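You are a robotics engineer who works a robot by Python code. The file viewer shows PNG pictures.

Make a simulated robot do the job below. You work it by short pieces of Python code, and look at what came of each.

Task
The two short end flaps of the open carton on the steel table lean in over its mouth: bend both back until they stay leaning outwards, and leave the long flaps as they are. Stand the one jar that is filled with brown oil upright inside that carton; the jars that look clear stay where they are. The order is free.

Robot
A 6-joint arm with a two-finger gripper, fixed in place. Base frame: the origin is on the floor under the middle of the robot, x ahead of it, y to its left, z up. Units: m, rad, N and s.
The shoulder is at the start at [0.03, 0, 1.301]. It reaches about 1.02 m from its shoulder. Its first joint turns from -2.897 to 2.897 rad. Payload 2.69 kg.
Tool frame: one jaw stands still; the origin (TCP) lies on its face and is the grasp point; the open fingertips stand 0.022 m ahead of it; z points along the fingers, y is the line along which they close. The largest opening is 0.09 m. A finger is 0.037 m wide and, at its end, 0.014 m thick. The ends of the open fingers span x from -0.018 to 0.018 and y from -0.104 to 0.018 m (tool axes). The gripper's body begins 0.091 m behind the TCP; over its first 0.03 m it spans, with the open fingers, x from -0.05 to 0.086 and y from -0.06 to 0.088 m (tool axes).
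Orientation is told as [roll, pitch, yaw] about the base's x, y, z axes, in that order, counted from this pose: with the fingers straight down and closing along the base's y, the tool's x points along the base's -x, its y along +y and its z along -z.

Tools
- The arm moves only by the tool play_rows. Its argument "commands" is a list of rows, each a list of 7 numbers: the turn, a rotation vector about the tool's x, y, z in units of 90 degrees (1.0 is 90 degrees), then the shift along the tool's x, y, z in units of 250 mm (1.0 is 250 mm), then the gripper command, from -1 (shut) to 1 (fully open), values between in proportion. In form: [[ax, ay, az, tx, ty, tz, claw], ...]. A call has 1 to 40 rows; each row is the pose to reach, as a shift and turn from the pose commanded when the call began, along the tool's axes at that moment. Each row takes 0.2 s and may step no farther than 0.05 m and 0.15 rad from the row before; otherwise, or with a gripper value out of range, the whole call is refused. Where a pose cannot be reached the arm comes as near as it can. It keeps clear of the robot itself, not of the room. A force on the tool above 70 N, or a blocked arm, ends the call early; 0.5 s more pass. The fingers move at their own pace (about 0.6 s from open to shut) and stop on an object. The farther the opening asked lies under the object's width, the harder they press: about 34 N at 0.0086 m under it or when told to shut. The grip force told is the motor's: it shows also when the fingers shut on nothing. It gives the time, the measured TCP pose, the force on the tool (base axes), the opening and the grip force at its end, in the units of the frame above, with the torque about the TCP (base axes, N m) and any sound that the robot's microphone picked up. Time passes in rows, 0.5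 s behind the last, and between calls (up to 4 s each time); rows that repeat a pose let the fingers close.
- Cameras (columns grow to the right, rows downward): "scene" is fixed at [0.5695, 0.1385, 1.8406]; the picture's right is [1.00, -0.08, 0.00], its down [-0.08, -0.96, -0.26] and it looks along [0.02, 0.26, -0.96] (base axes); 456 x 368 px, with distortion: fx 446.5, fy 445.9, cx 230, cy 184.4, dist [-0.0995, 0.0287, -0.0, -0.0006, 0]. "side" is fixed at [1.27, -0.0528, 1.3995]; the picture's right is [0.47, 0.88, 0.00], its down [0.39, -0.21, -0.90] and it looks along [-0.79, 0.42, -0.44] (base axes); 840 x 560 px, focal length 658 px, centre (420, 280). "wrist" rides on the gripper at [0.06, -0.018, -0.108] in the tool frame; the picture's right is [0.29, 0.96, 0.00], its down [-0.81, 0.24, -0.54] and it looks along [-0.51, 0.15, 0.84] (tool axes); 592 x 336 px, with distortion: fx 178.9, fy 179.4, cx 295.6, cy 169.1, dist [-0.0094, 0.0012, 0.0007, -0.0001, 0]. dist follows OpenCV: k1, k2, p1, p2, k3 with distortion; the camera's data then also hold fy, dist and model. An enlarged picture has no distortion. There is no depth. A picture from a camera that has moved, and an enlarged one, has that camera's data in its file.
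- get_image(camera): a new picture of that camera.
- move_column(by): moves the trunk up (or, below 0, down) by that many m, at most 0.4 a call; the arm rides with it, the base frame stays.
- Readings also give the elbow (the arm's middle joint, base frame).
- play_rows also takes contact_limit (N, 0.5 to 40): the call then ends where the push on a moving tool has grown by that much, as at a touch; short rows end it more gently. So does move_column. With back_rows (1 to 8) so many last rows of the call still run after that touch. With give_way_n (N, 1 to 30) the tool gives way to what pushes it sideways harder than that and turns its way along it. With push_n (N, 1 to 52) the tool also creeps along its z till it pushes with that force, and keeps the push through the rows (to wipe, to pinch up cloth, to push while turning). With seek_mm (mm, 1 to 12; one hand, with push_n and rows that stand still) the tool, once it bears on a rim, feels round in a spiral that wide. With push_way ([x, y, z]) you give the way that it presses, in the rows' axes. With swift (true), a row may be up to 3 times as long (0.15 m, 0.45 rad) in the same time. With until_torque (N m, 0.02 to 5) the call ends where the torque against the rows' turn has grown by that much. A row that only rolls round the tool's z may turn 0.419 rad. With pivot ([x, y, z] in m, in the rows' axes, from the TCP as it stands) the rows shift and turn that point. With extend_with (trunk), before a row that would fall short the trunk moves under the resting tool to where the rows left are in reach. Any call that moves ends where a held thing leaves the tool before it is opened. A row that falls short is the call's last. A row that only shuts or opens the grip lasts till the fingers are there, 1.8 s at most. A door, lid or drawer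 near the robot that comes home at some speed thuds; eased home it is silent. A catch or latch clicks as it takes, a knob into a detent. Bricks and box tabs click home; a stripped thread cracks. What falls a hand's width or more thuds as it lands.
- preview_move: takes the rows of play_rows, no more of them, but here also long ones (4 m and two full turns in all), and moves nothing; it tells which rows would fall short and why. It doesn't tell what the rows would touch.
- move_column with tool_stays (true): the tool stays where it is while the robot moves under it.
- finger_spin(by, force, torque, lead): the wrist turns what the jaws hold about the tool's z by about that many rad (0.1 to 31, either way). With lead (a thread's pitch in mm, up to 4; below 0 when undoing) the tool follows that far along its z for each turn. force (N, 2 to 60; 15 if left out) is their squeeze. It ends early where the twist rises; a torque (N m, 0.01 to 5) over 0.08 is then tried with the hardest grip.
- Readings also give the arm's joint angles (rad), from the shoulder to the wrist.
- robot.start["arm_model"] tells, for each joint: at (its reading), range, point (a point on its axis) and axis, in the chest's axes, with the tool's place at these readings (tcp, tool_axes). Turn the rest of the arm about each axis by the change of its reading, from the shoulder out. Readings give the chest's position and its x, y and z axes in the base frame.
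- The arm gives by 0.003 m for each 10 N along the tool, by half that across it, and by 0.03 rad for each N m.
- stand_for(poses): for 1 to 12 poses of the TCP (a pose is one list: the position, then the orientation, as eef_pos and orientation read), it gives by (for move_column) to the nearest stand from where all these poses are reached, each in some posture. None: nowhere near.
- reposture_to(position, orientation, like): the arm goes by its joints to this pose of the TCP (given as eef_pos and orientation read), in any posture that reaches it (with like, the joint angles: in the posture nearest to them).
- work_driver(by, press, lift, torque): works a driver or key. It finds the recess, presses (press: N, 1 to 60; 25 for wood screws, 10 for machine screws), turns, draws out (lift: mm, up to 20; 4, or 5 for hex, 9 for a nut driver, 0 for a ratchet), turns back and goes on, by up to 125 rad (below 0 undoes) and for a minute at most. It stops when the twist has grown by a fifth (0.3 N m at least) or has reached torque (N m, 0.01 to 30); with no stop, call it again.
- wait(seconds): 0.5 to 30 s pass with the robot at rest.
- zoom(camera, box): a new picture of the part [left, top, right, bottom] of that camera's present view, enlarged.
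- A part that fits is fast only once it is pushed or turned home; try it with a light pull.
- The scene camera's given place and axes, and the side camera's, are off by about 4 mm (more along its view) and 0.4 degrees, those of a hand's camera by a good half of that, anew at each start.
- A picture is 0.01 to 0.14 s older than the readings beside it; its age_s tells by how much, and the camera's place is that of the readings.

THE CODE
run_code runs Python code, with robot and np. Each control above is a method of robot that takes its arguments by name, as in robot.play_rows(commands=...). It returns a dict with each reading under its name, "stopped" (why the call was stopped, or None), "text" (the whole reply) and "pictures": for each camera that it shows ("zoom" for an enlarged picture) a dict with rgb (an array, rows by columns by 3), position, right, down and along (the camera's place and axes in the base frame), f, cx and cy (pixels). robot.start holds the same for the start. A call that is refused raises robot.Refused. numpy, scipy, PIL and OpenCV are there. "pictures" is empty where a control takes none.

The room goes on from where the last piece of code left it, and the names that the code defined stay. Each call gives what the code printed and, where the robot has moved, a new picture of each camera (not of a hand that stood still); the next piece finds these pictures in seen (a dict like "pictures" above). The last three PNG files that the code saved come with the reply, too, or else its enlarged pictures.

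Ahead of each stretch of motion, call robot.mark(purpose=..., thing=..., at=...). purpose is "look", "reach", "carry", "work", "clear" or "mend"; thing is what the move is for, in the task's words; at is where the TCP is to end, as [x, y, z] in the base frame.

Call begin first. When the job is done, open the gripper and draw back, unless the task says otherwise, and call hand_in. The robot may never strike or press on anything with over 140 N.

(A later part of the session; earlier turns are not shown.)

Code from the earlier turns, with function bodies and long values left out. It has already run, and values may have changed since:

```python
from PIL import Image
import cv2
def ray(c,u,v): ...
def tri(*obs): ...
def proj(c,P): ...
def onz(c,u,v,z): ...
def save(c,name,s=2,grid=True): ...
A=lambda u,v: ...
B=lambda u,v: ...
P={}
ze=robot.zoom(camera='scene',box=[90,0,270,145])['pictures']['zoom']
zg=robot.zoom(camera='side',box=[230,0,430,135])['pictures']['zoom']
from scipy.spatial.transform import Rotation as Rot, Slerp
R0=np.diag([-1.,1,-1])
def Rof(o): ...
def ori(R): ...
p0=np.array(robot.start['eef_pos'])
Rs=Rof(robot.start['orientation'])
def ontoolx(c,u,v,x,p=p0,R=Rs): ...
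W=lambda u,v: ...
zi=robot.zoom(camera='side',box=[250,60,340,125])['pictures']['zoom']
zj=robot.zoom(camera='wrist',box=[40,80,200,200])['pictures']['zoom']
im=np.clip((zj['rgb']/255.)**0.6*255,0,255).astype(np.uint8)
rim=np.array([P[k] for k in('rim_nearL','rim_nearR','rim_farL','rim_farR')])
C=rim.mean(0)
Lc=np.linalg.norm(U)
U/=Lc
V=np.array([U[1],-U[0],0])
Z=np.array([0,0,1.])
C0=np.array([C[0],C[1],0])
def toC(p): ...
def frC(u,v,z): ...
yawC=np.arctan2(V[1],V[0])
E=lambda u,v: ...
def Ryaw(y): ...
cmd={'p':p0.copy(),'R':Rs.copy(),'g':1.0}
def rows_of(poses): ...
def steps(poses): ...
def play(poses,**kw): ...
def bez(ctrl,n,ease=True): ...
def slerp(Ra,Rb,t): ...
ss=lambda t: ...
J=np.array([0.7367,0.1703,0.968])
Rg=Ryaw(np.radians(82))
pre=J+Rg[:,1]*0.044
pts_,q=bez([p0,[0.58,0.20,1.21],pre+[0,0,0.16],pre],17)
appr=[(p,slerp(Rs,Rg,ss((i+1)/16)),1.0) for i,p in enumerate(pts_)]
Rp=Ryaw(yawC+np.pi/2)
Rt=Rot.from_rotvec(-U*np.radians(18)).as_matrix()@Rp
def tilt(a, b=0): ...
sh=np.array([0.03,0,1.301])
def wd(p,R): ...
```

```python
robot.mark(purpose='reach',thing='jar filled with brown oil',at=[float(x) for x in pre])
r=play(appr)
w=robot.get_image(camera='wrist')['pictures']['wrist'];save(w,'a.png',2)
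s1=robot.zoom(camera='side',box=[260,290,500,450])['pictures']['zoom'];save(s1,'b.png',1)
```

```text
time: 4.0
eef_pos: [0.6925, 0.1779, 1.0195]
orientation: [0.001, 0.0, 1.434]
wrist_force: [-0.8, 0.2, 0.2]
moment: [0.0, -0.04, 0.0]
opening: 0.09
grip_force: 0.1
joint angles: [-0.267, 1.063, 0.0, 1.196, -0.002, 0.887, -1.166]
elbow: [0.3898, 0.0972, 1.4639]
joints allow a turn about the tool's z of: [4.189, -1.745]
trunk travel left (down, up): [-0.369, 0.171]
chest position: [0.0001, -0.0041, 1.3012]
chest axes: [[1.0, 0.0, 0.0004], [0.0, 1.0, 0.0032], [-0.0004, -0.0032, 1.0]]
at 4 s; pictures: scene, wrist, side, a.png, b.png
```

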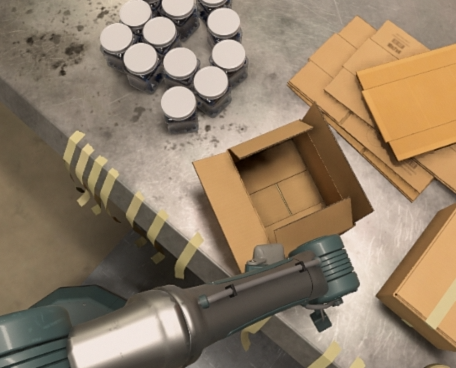

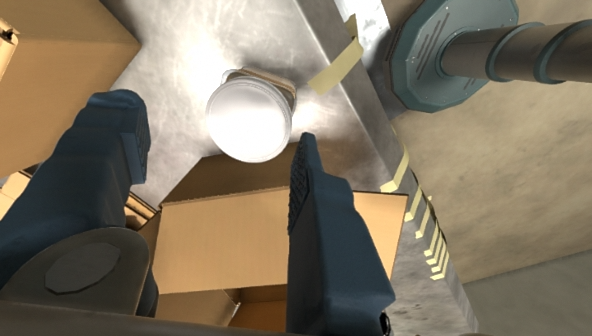

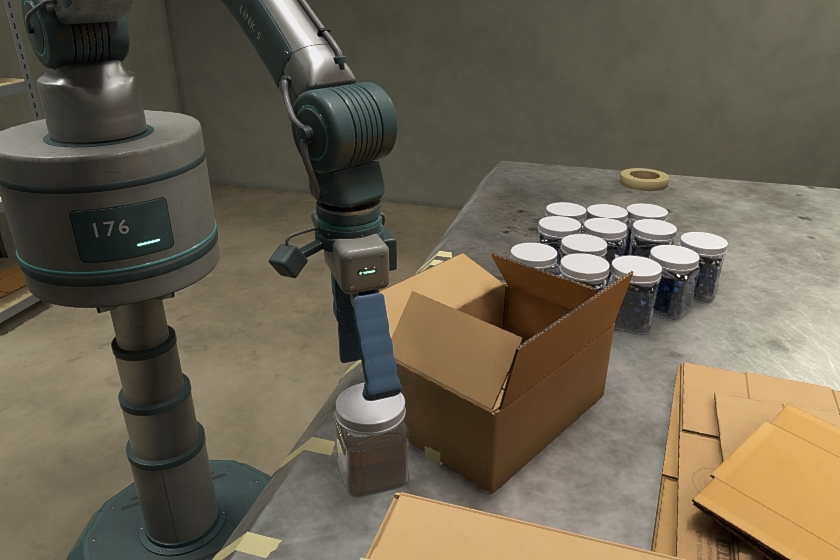

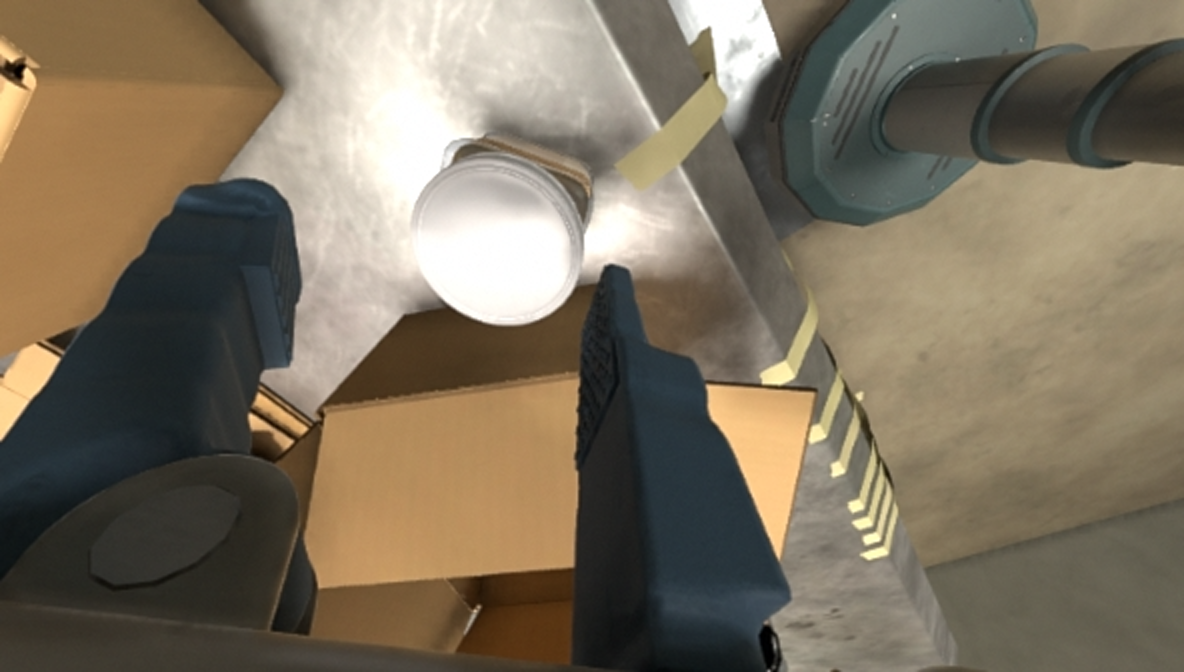

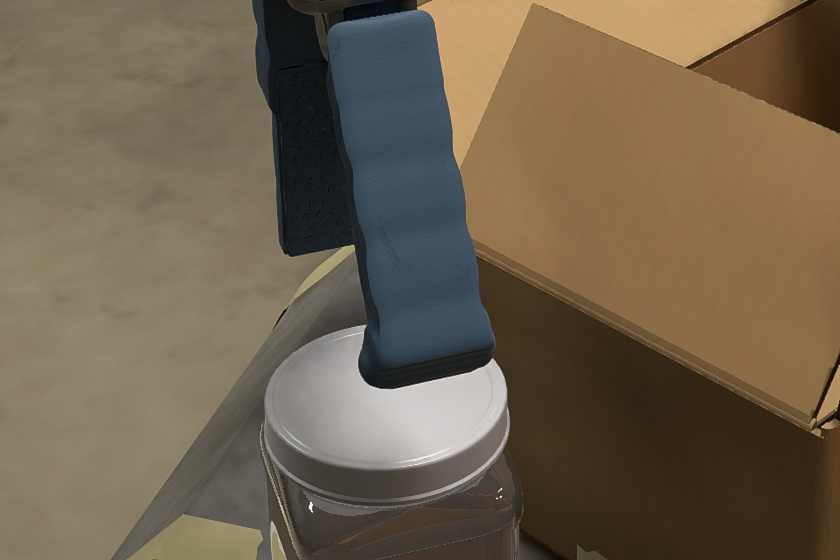

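```python
zw=robot.zoom(camera='wrist',box=[180,55,340,175])['pictures']['zoom']
pc=np.array(r['eef_pos']);Rc=Rof(r['orientation'])
def overlay(c,pts,name,s=2):
    im=cv2.resize(np.ascontiguousarray(c['rgb']),None,fx=s,fy=s,interpolation=cv2.INTER_CUBIC)
    for u,v in proj(c,np.array(pts)): cv2.circle(im,(int(round((u+.5)*s-.5)),int(round((v+.5)*s-.5))),2,(255,0,0),-1)
    Image.fromarray(im).save(name)
circ=lambda c,r:[c+r*np.array([np.cos(a),np.sin(a),0]) for a in np.linspace(0,2*np.pi,36)]
tips=[pc+Rc@np.array([x,y,.022]) for x in(-.018,.018) for y in (0,.009)]
overlay(zw,circ(J,0.036)+tips,'a.png')
overlay(s1,circ(J,0.036)+tips,'b.png',1)
overlay(w,list(P.values())+tips,'c.png')
print(Rc.T@(J-pc))
```

```text
[ 0.0015 -0.0449  0.0515]
at 4 s; pictures: a.png, b.png, c.png
```

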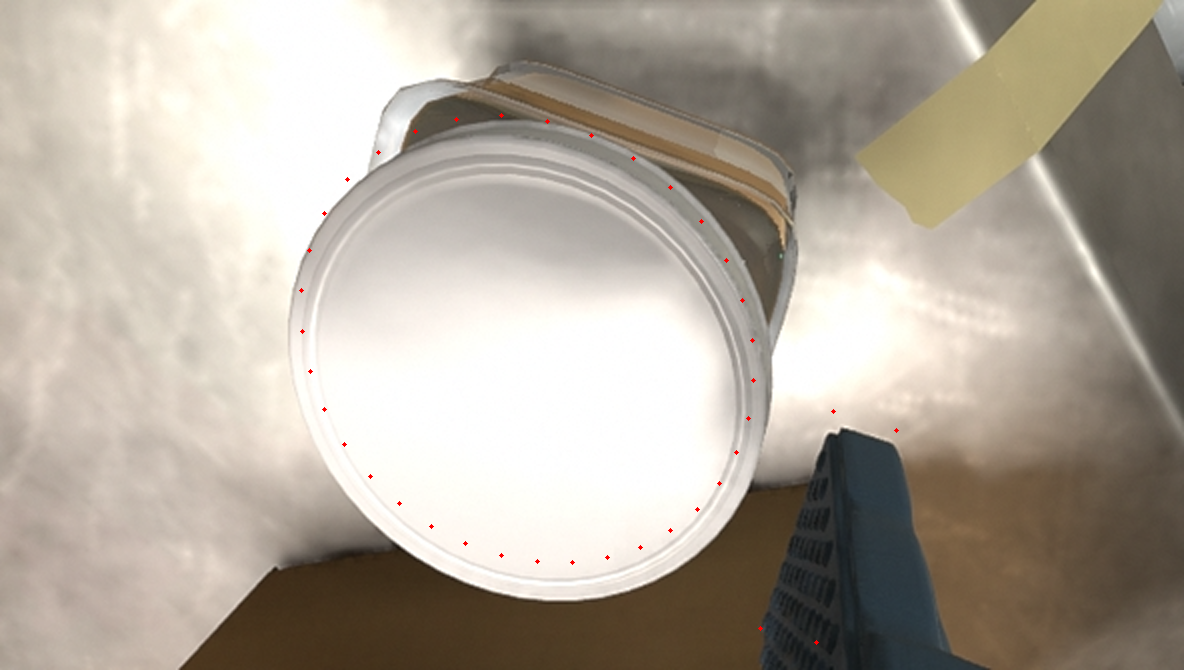

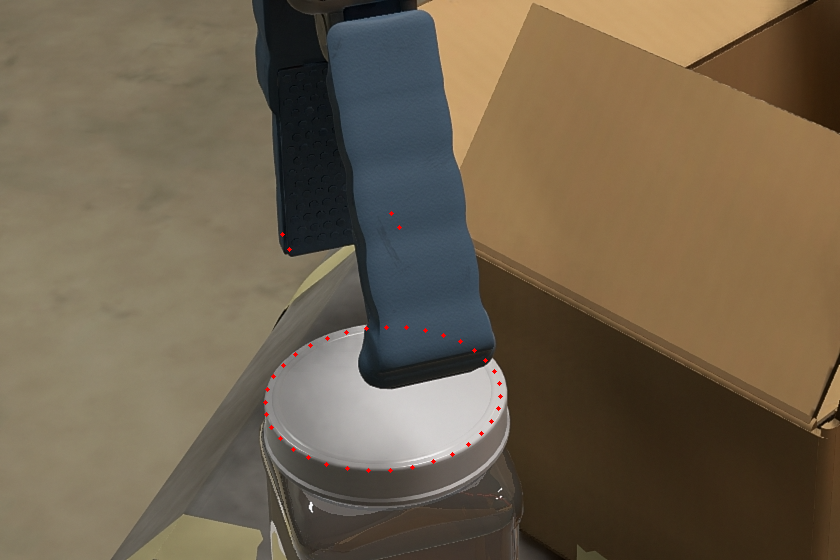

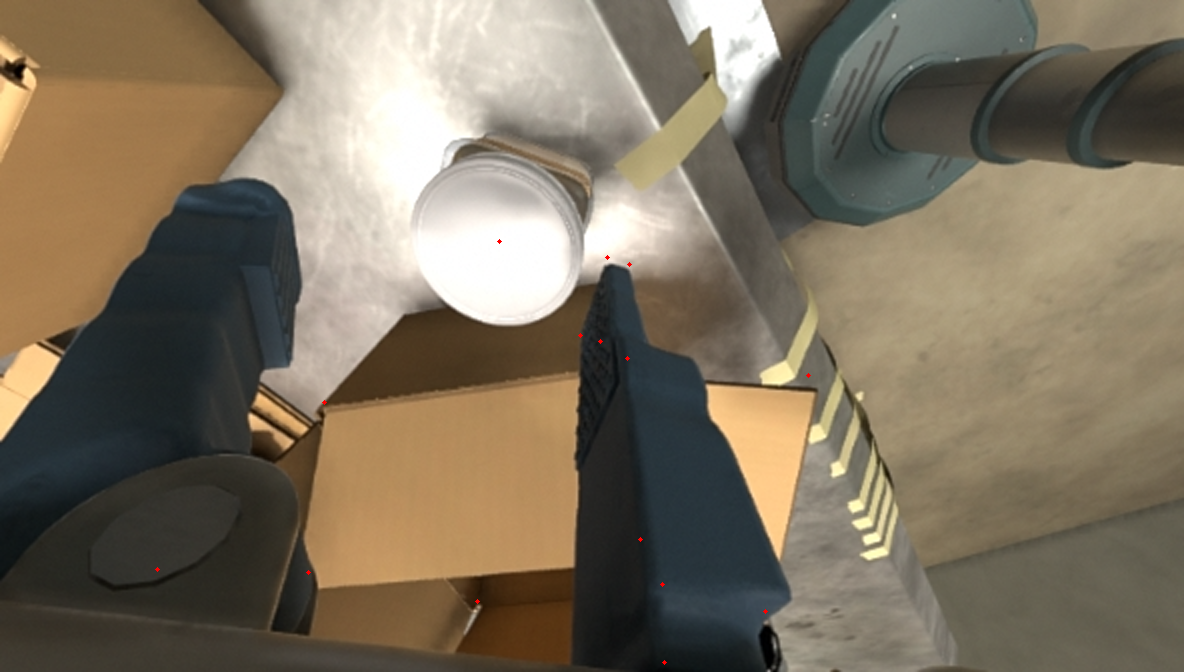

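```python
gp=pre-Rg[:,1]*0.0062;gp[2]=0.9595
robot.mark(purpose='reach',thing='jar filled with brown oil',at=[float(x) for x in gp])
poses=[]
for i in range(1,8):
    t=i/7;p=pre+(gp-pre)*ss((t-.35)/.65);p[2]=pre[2]+(gp[2]-pre[2])*ss(t);poses.append((p,Rg,1.0))
poses+=[(gp,Rg,0.7),(gp,Rg,0.2)]
r=play(poses)
zw=robot.zoom(camera='wrist',box=[60,50,380,270])['pictures']['zoom'];save(zw,'a.png',2)
s1=robot.zoom(camera='side',box=[260,350,500,510])['pictures']['zoom'];save(s1,'b.png',1)
```

```text
time: 7.1
eef_pos: [0.6997, 0.1775, 0.9576]
orientation: [0.005, -0.002, 1.432]
wrist_force: [0.1, -1.2, 0.9]
mean force: [0.55, 0.05, -0.23]
moment: [0.01, 0.01, -0.03]
opening: 0.0786
grip_force: 32.5
joint angles: [-0.264, 1.183, 0.0, 1.124, -0.002, 0.838, -1.168]
elbow: [0.4058, 0.1027, 1.4155]
joints allow a turn about the tool's z of: [4.189, -1.745]
trunk travel left (down, up): [-0.369, 0.171]
chest position: [0.0005, -0.0043, 1.3012]
chest axes: [[1.0, 0.0, 0.0001], [0.0, 1.0, 0.0034], [-0.0001, -0.0034, 1.0]]
at 7 s; pictures: scene, wrist, side, a.png, b.png
```

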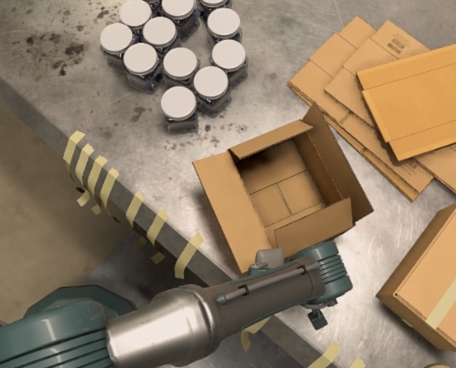

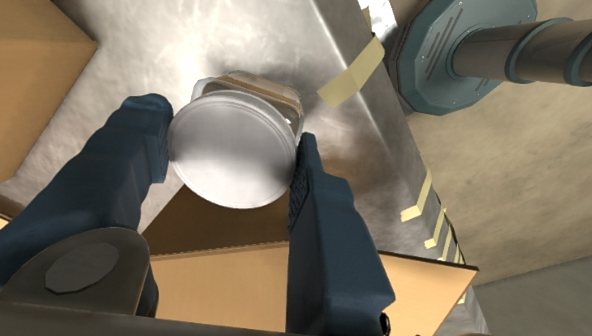

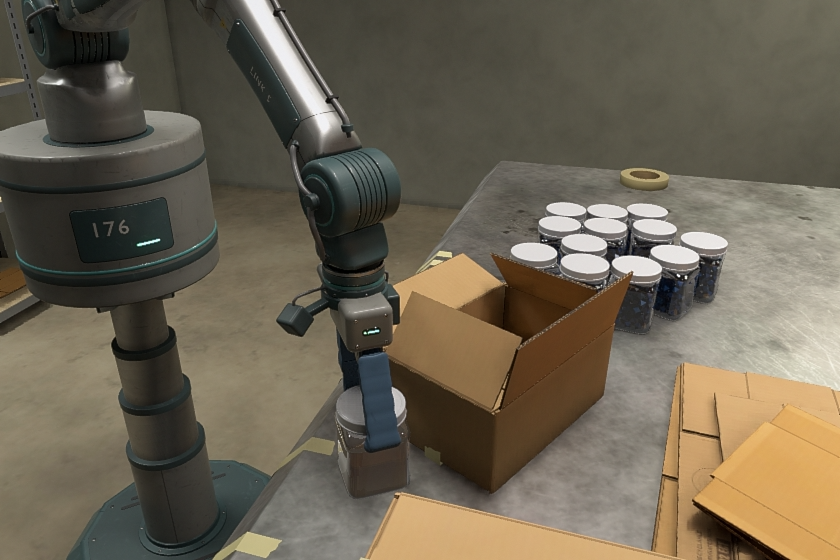

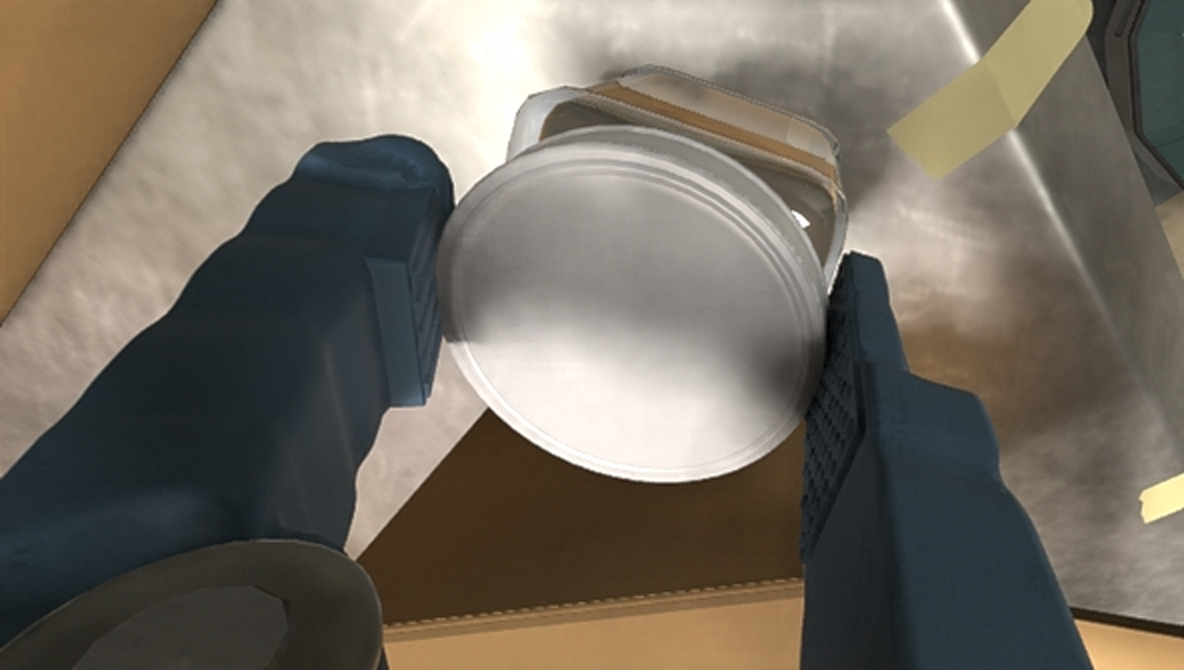

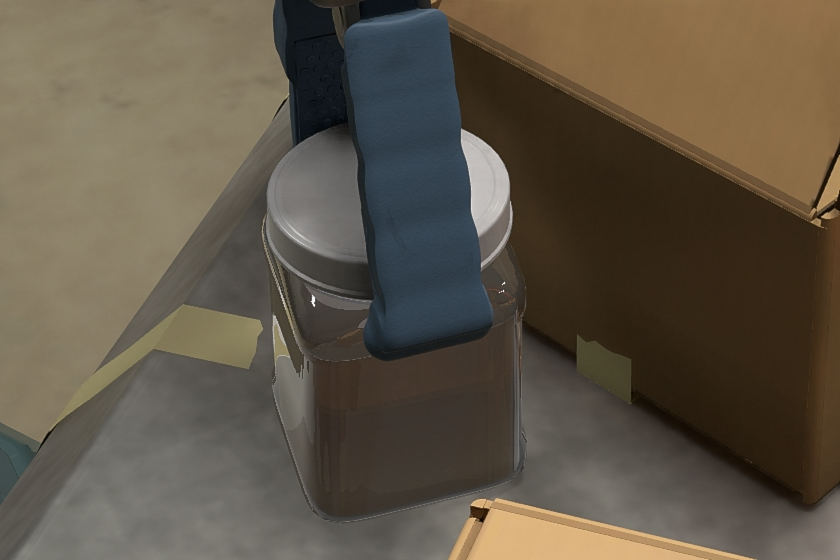

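```python
place=frC(0,-0.039,0.964)
robot.mark(purpose='carry',thing='jar filled with brown oil',at=[float(x) for x in place])
r=play([(gp+Z*0.04*ss(i/5),Rg,0.2) for i in range(1,6)])
zw2=robot.zoom(camera='wrist',box=[60,50,380,270])['pictures']['zoom'];save(zw2,'a.png',2)
s1=robot.zoom(camera='side',box=[260,350,500,510])['pictures']['zoom'];save(s1,'b.png',1)
```

```text
time: 8.6
eef_pos: [0.6997, 0.1773, 0.9967]
orientation: [0.008, -0.001, 1.434]
wrist_force: [-0.4, -0.3, -3.0]
moment: [-0.01, 0.12, -0.02]
opening: 0.0786
grip_force: 32.0
joint angles: [-0.264, 1.115, 0.0, 1.15, 0.002, 0.883, -1.171]
elbow: [0.3984, 0.0962, 1.4453]
joints allow a turn about the tool's z of: [4.189, -1.745]
trunk travel left (down, up): [-0.369, 0.171]
chest position: [-0.0013, -0.0036, 1.3017]
chest axes: [[1.0, 0.0, -0.0001], [0.0, 1.0, 0.0033], [0.0001, -0.0033, 1.0]]
at 9 s; pictures: scene, wrist, side, a.png, b.png
```

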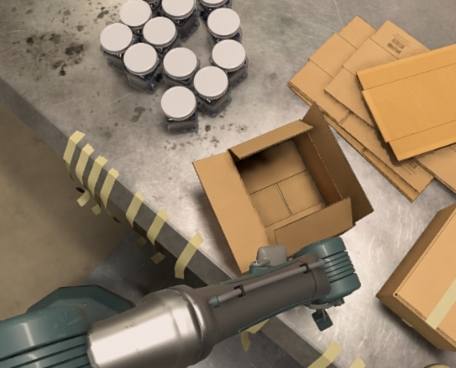

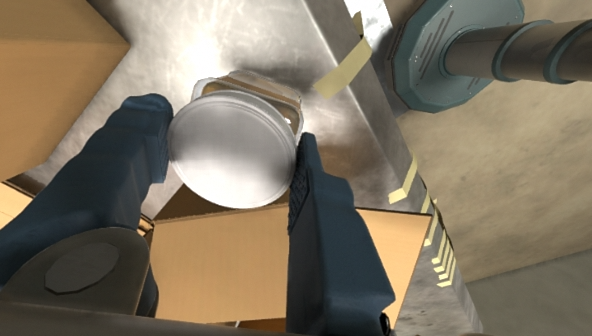

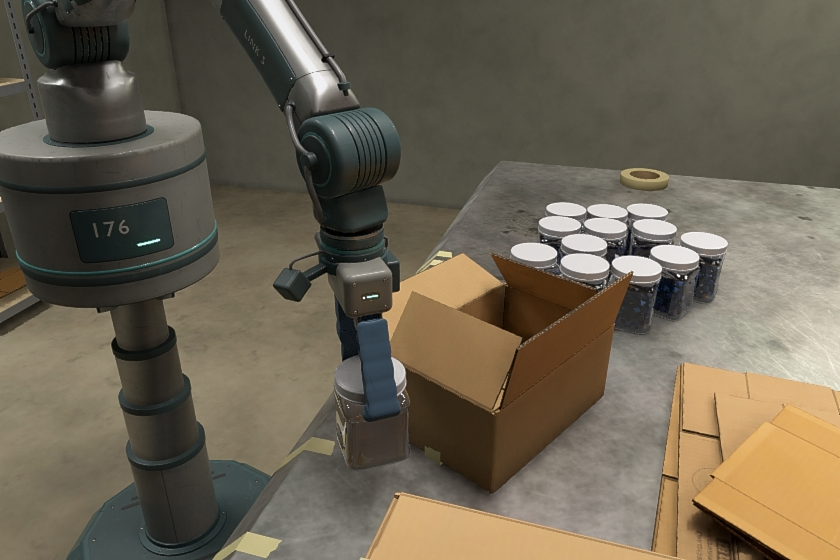

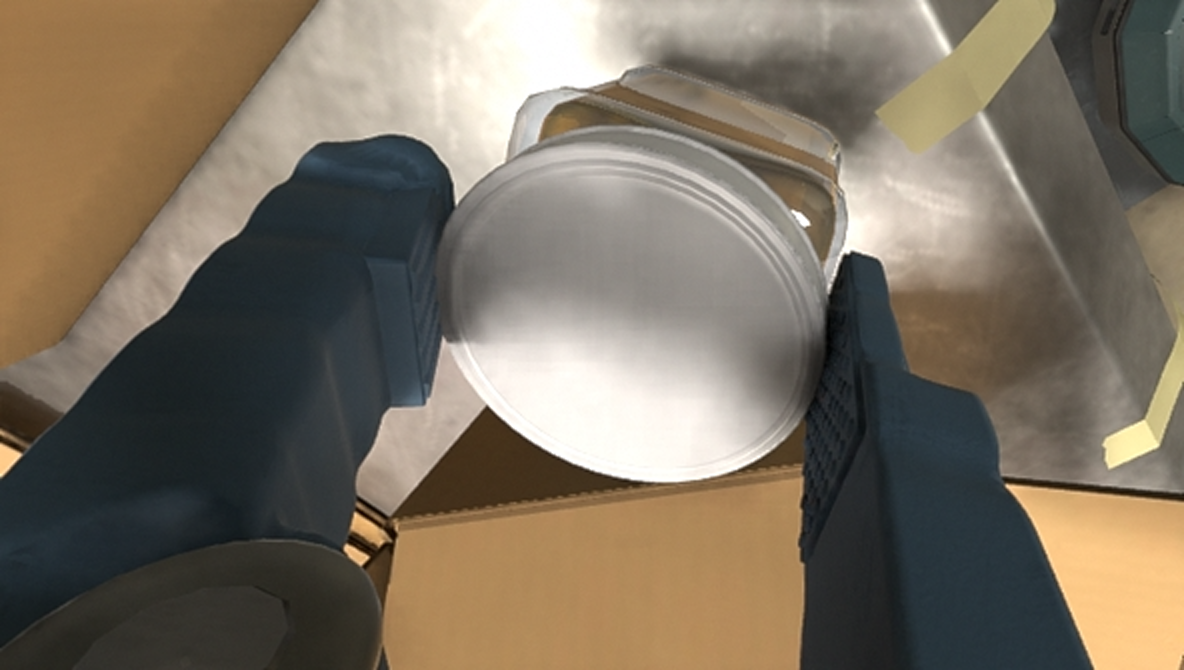

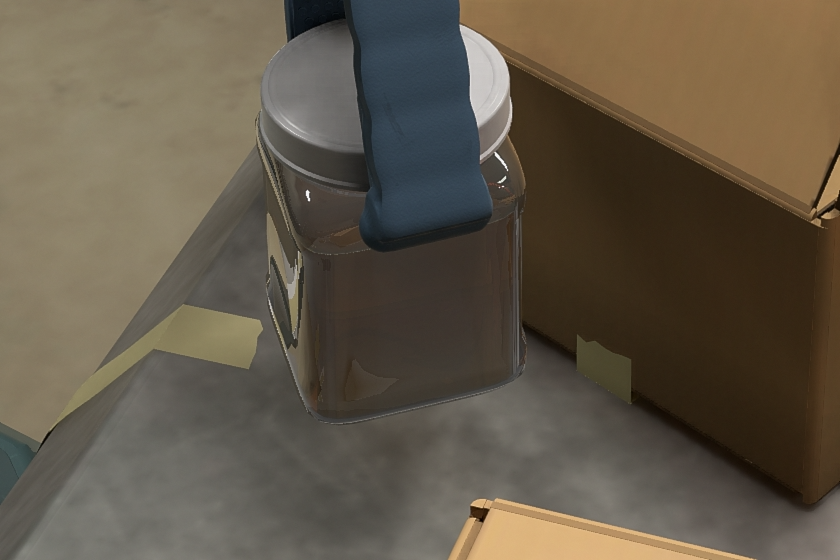

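```python
a=cmd['p'].copy();b=frC(-0.001,-0.039,0.995)
pts_,q=bez([a,a+Z*0.19,a+Z*0.2+(b-a)*0.1,b+Z*0.2,b+Z*0.17,b],26)
poses=[(p,slerp(Rg,Rp,ss((t-0.1)/0.55)),0.2) for p,t in zip(pts_,q)]
# clearance of jar bottom to near flap (segment in u,z)
def segd(p,a,b): t=np.clip((p-a)@(b-a)/((b-a)@(b-a)),0,1);return np.linalg.norm(p-a-t*(b-a))
cl=[]
for p,R,g in poses:
    d=min(segd(toC(p+R@np.array([x,y,z]))[[0,2]],np.array([-.123,.98]),np.array([-.075,1.048])) for x in np.linspace(-.036,.036,9) for y in(0,-.074) for z in np.linspace(0,.089,9));cl.append(d)
print(np.round(cl,3),steps(poses).max(0),pts_[:,2].max())
pv=robot.preview_move(commands=rows_of(poses))['text'];print(pv)
if min(cl)>0.015 and 'every row' in pv:
    r=play(poses)
    w=robot.get_image(camera='wrist')['pictures']['wrist'];save(w,'a.png',2)
    s1=robot.zoom(camera='side',box=[330,170,660,390])['pictures']['zoom'];save(s1,'b.png',1)
```

```text
[0.016 0.017 0.017 0.017 0.016 0.015 0.017 0.027 0.034 0.038 0.036 0.039
 0.042 0.037 0.024 0.019 0.029 0.034 0.036 0.037 0.039 0.045 0.052 0.057
 0.06  0.062] [0.0261 0.0716] 1.1785942427789637
every row is in reach
time: 14.0
eef_pos: [0.6727, 0.3479, 0.9951]
orientation: [0.007, 0.002, 1.907]
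wrist_force: [-0.4, -0.8, -2.1]
moment: [-0.04, 0.07, 0.02]
opening: 0.0786
grip_force: 32.5
joint angles: [-0.501, 1.234, 0.0, 0.899, -0.003, 1.016, -1.403]
elbow: [0.3763, 0.19, 1.3979]
joints allow a turn about the tool's z of: [4.363, -1.571]
trunk travel left (down, up): [-0.369, 0.171]
chest position: [-0.001, -0.0028, 1.3008]
chest axes: [[1.0, 0.0, 0.0002], [0.0, 1.0, 0.0023], [-0.0002, -0.0023, 1.0]]
at 14 s; pictures: scene, wrist, side, a.png, b.png
```

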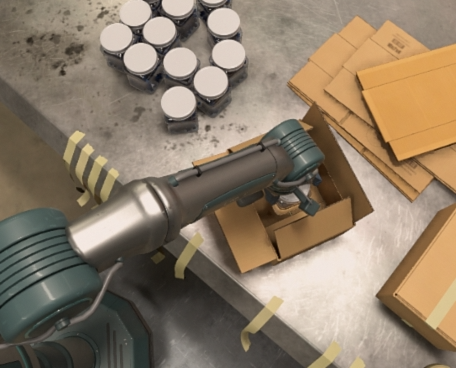

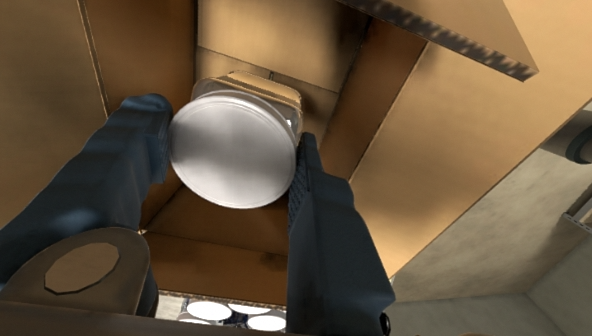

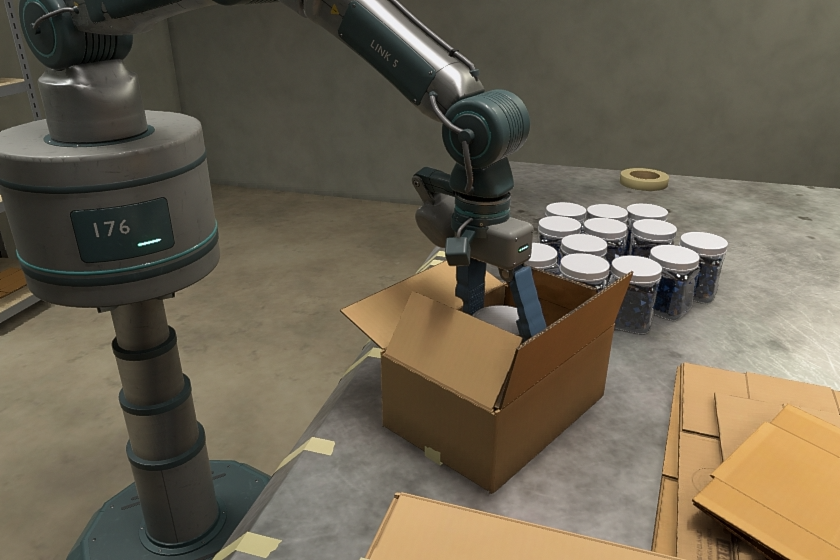

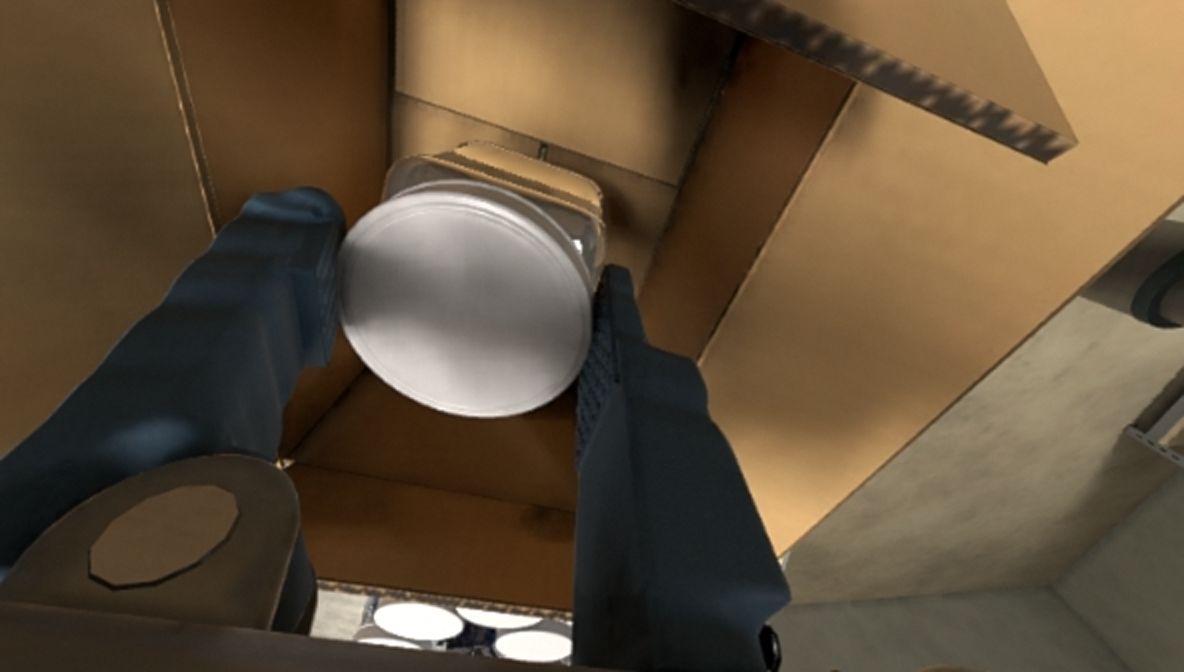

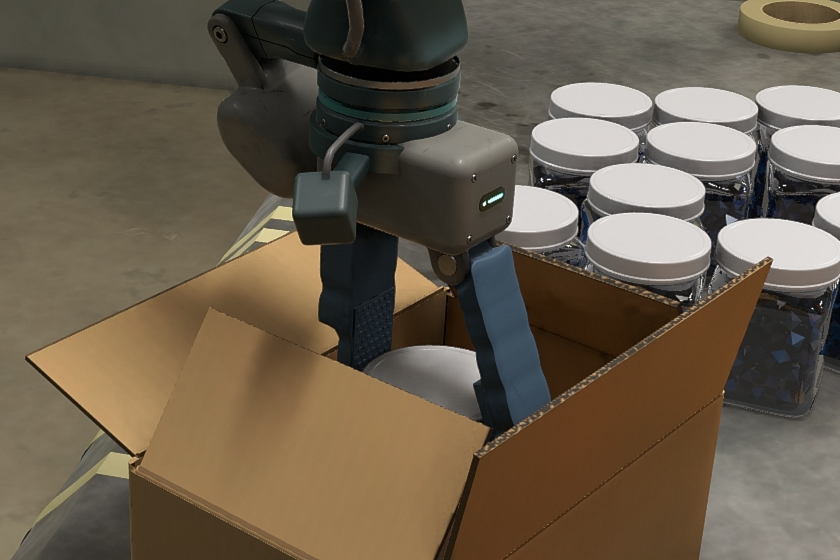

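```python
Wn=lambda u,v:(w,(u+.5)/2-.5,(v+.5)/2-.5)
print('floor edge',toC(onz(*Wn(400,93),0.876)),toC(onz(*Wn(676,186),0.876)),'tcp',toC(r['eef_pos']))
a=cmd['p'].copy()
poses=[(np.array([a[0],a[1],z]),Rp,0.2) for z in list(np.arange(0.990,0.9701,-0.005))+list(np.arange(0.971,0.955,-0.002))]
r=play(poses,contact_limit=3.5)
zw2=robot.zoom(camera='wrist',box=[60,50,380,270])['pictures']['zoom'];save(zw2,'a.png',2)
s1=robot.zoom(camera='side',box=[330,170,660,390])['pictures']['zoom'];save(s1,'b.png',1)
```

```text
floor edge [-0.0383  0.0806  0.876 ] [-0.0385 -0.0777  0.876 ] tcp [ 0.0002 -0.0373  0.9951]
time: 16.8
eef_pos: [0.671, 0.3498, 0.9622]
orientation: [0.005, 0.002, 1.907]
wrist_force: [-0.3, -1.1, -2.2]
moment: [0.0, 0.08, -0.01]
opening: 0.0786
grip_force: 32.4
joint angles: [-0.501, 1.286, 0.0, 0.881, -0.003, 0.977, -1.403]
elbow: [0.3802, 0.1908, 1.3777]
joints allow a turn about the tool's z of: [4.363, -1.571]
trunk travel left (down, up): [-0.369, 0.171]
chest position: [-0.0011, -0.003, 1.3008]
chest axes: [[1.0, 0.0, 0.0003], [0.0, 1.0, 0.0024], [-0.0003, -0.0024, 1.0]]
stopped in row 11: the force on the tool changed by as much as was asked; the commanded pose now lies on the row's line, as far along as the tool got
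at 17 s; pictures: scene, wrist, side, a.png, b.png
```

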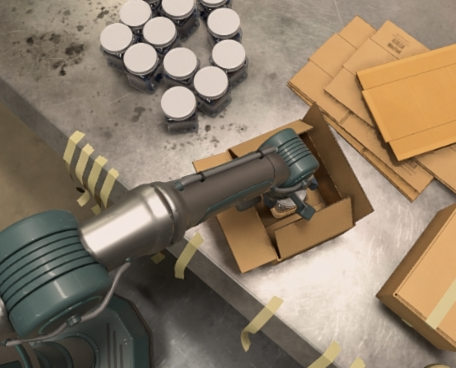

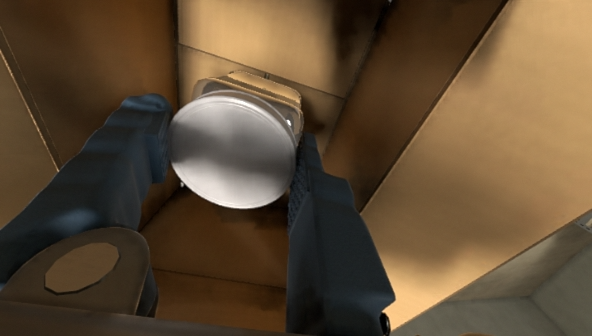

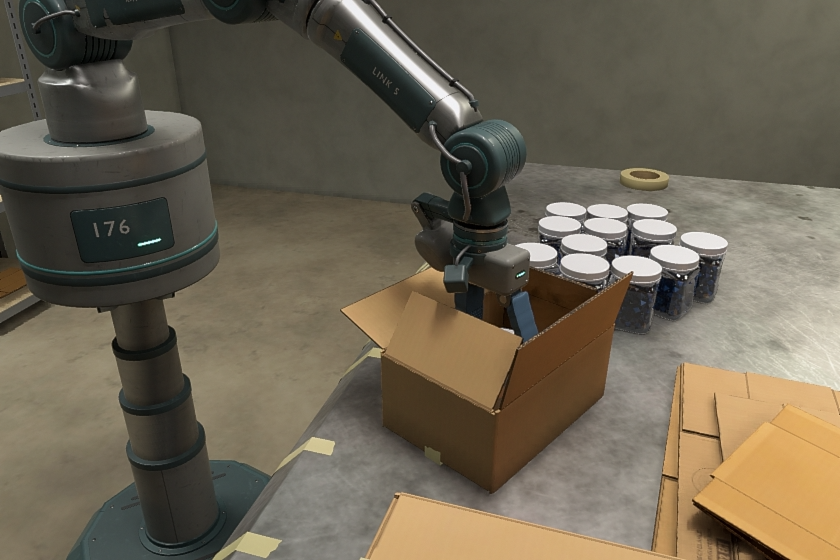

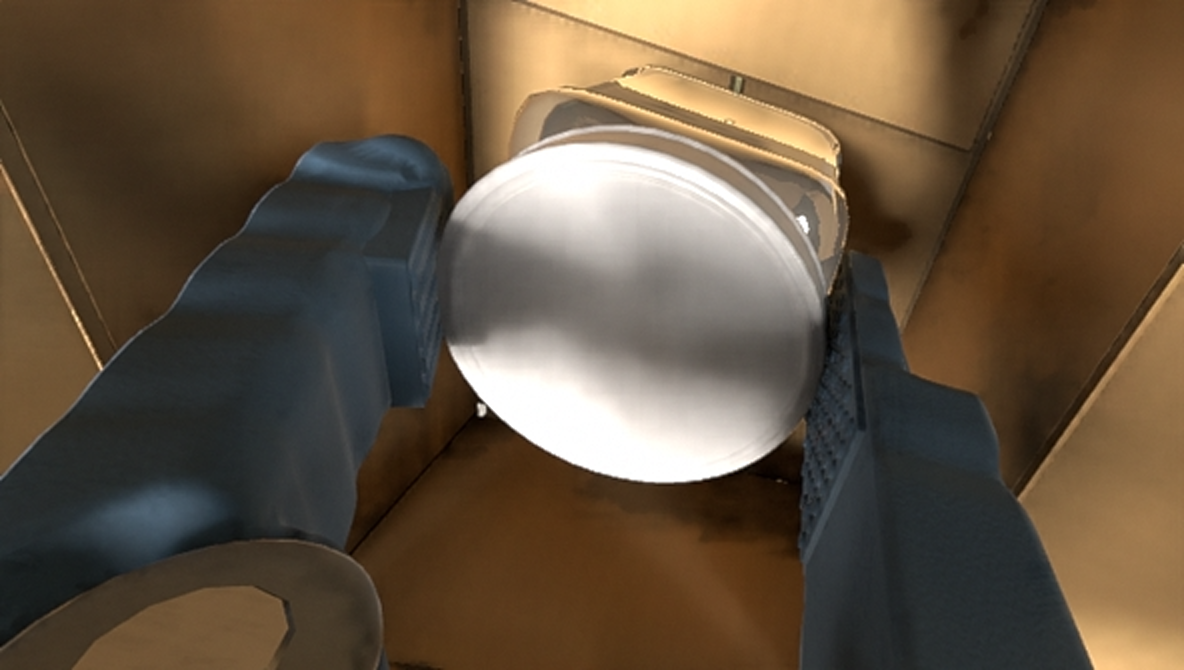

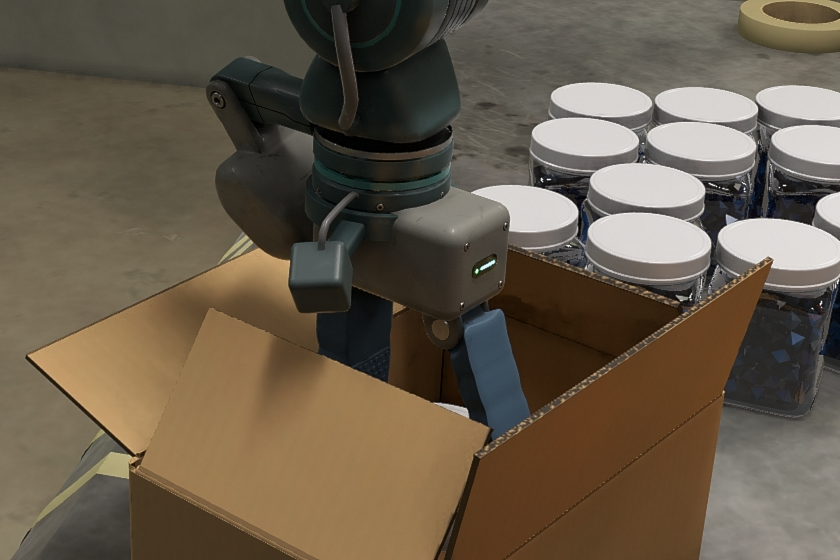

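```python
cmd['p']=np.array([a[0],a[1],0.9622]);cmd['R']=Rp.copy()
a=cmd['p'].copy()
UH,ZH,LF,DD=0.1215,0.981,0.080,0.016
def flap_pose(s,th,back=0.0,lean=0.0,rad=None,tl=20,du=0.0):
    t=np.radians(th);rad=LF-DD if rad is None else rad
    o,z=(LF*np.sin(t),LF*np.cos(t)-(LF-rad)) if th<0 else (rad*np.sin(t),rad*np.cos(t))
    R=tilt(tl,-s*lean);K=frC(s*(UH+o-back)+du,0,ZH+z)
    return K-R@np.array([-s*0.018,0.004,0.022]),R
pn,Rn=flap_pose(-1,-36,back=0.012)
up=a-V*0.004;up[2]=1.01
robot.mark(purpose='clear',thing='jar filled with brown oil',at=[float(x) for x in up])
poses=[(a-Z*0.0007,Rp,0.7),(a-Z*0.0007,Rp,1.0),(a-V*0.003,Rp,1.0)]
poses+=[(a-V*0.004+Z*dz,Rp,1.0) for dz in (0.005,0.018,0.034,0.048)]
r=play(poses)
zw2=robot.get_image(camera='wrist')['pictures']['wrist'];save(zw2,'a.png',2)
robot.mark(purpose='reach',thing='near short end flap',at=[float(x) for x in pn])
a=cmd['p'].copy();poses=[]
for i in range(1,10):
    t=i/9;k=ss((t-.2)/.8);p=a+(pn-a)*k;p[2]=a[2]+(pn[2]-a[2])*ss(t/.8)
    poses.append((p,slerp(Rp,Rn,k),-1.0))
print(toC(pn),steps(poses).max(0))
r=play(poses)
s1=robot.zoom(camera='side',box=[330,170,660,390])['pictures']['zoom'];save(s1,'b.png',1)
```

```text
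time: 18.7
eef_pos: [0.6664, 0.3461, 1.0093]
orientation: [0.001, -0.001, 1.908]
wrist_force: [0.1, 0.4, -0.2]
moment: [-0.01, 0.02, -0.02]
opening: 0.0901
grip_force: 0.1
joint angles: [-0.501, 1.187, 0.0, 0.956, -0.002, 1.002, -1.405]
elbow: [0.3724, 0.1904, 1.4179]
joints allow a turn about the tool's z of: [4.363, -1.571]
trunk travel left (down, up): [-0.369, 0.171]
chest position: [-0.0014, -0.003, 1.3008]
chest axes: [[1.0, 0.0, 0.0005], [0.0, 1.0, 0.0025], [-0.0005, -0.0025, 1.0]]
[-0.0445 -0.0038  1.0518] [0.0139 0.0722]
time: 21.5
eef_pos: [0.7195, 0.3193, 1.0505]
orientation: [-0.344, -0.001, 1.908]
wrist_force: [0.0, 0.5, -0.7]
moment: [0.01, 0.01, 0.03]
opening: 0.0002
grip_force: 25.8
joint angles: [-0.449, 1.023, 0.0, 1.23, -0.072, 0.55, -1.403]
elbow: [0.3604, 0.1584, 1.4764]
joints allow a turn about the tool's z of: [4.363, -1.571]
trunk travel left (down, up): [-0.369, 0.171]
chest position: [-0.0014, -0.0033, 1.3008]
chest axes: [[1.0, 0.0, 0.0005], [0.0, 1.0, 0.0027], [-0.0005, -0.0027, 1.0]]
at 21 s; pictures: scene, wrist, side, a.png, b.png
```

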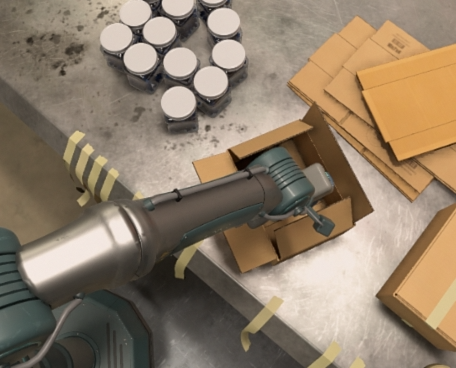

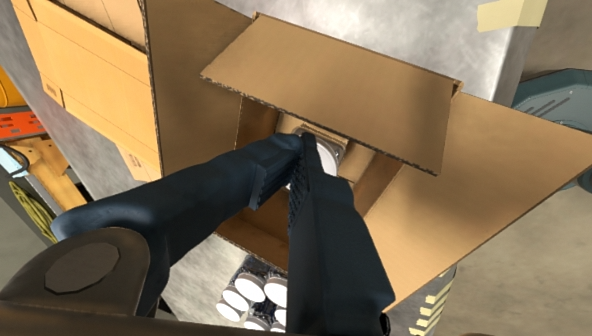

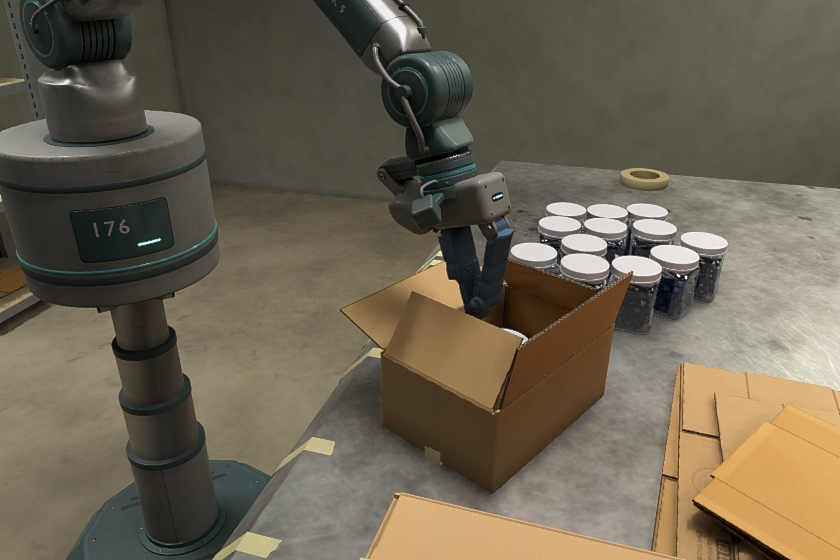

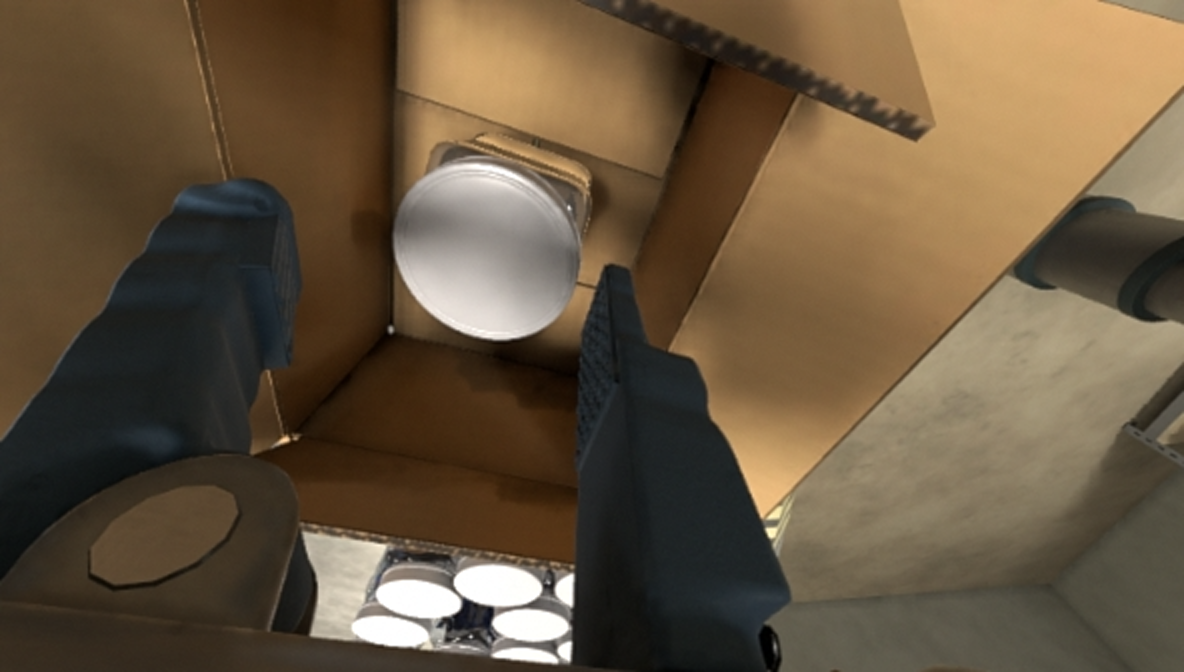

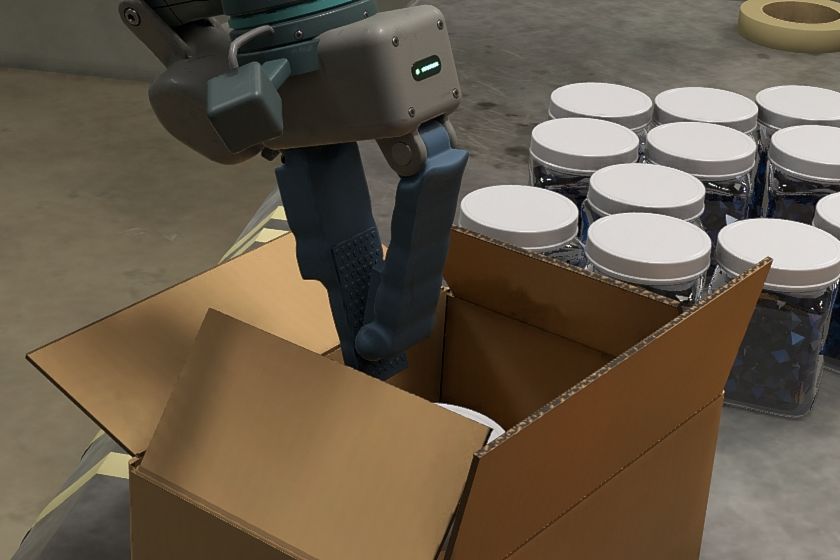

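```python
pe,_=flap_pose(-1,90)
robot.mark(purpose='work',thing='near short end flap',at=[float(x) for x in pe])
poses=[flap_pose(-1,-36,back=b)+(-1.0,) for b in (0.007,0.001)]
poses+=[flap_pose(-1,th)+(-1.0,) for th in np.linspace(-31,15,9)]
r=play(poses)
s1=robot.zoom(camera='side',box=[320,230,650,510])['pictures']['zoom']
overlay(s1,[P[k] for k in P if 'rim' in k or 'long' in k],'b.png',1)
```

```text
time: 24.1
eef_pos: [0.7447, 0.2466, 1.0612]
orientation: [-0.342, -0.001, 1.908]
wrist_force: [0.5, -0.4, 0.3]
moment: [-0.02, -0.02, 0.0]
opening: 0.0002
grip_force: 25.6
joint angles: [-0.337, 0.995, 0.0, 1.255, 0.0, 0.552, -1.571]
elbow: [0.3713, 0.118, 1.4877]
joints allow a turn about the tool's z of: [4.538, -1.396]
trunk travel left (down, up): [-0.369, 0.171]
chest position: [-0.0001, -0.0046, 1.2995]
chest axes: [[1.0, 0.0, 0.0003], [0.0, 1.0, 0.0031], [-0.0003, -0.0031, 1.0]]
at 24 s; pictures: scene, wrist, side, b.png
```

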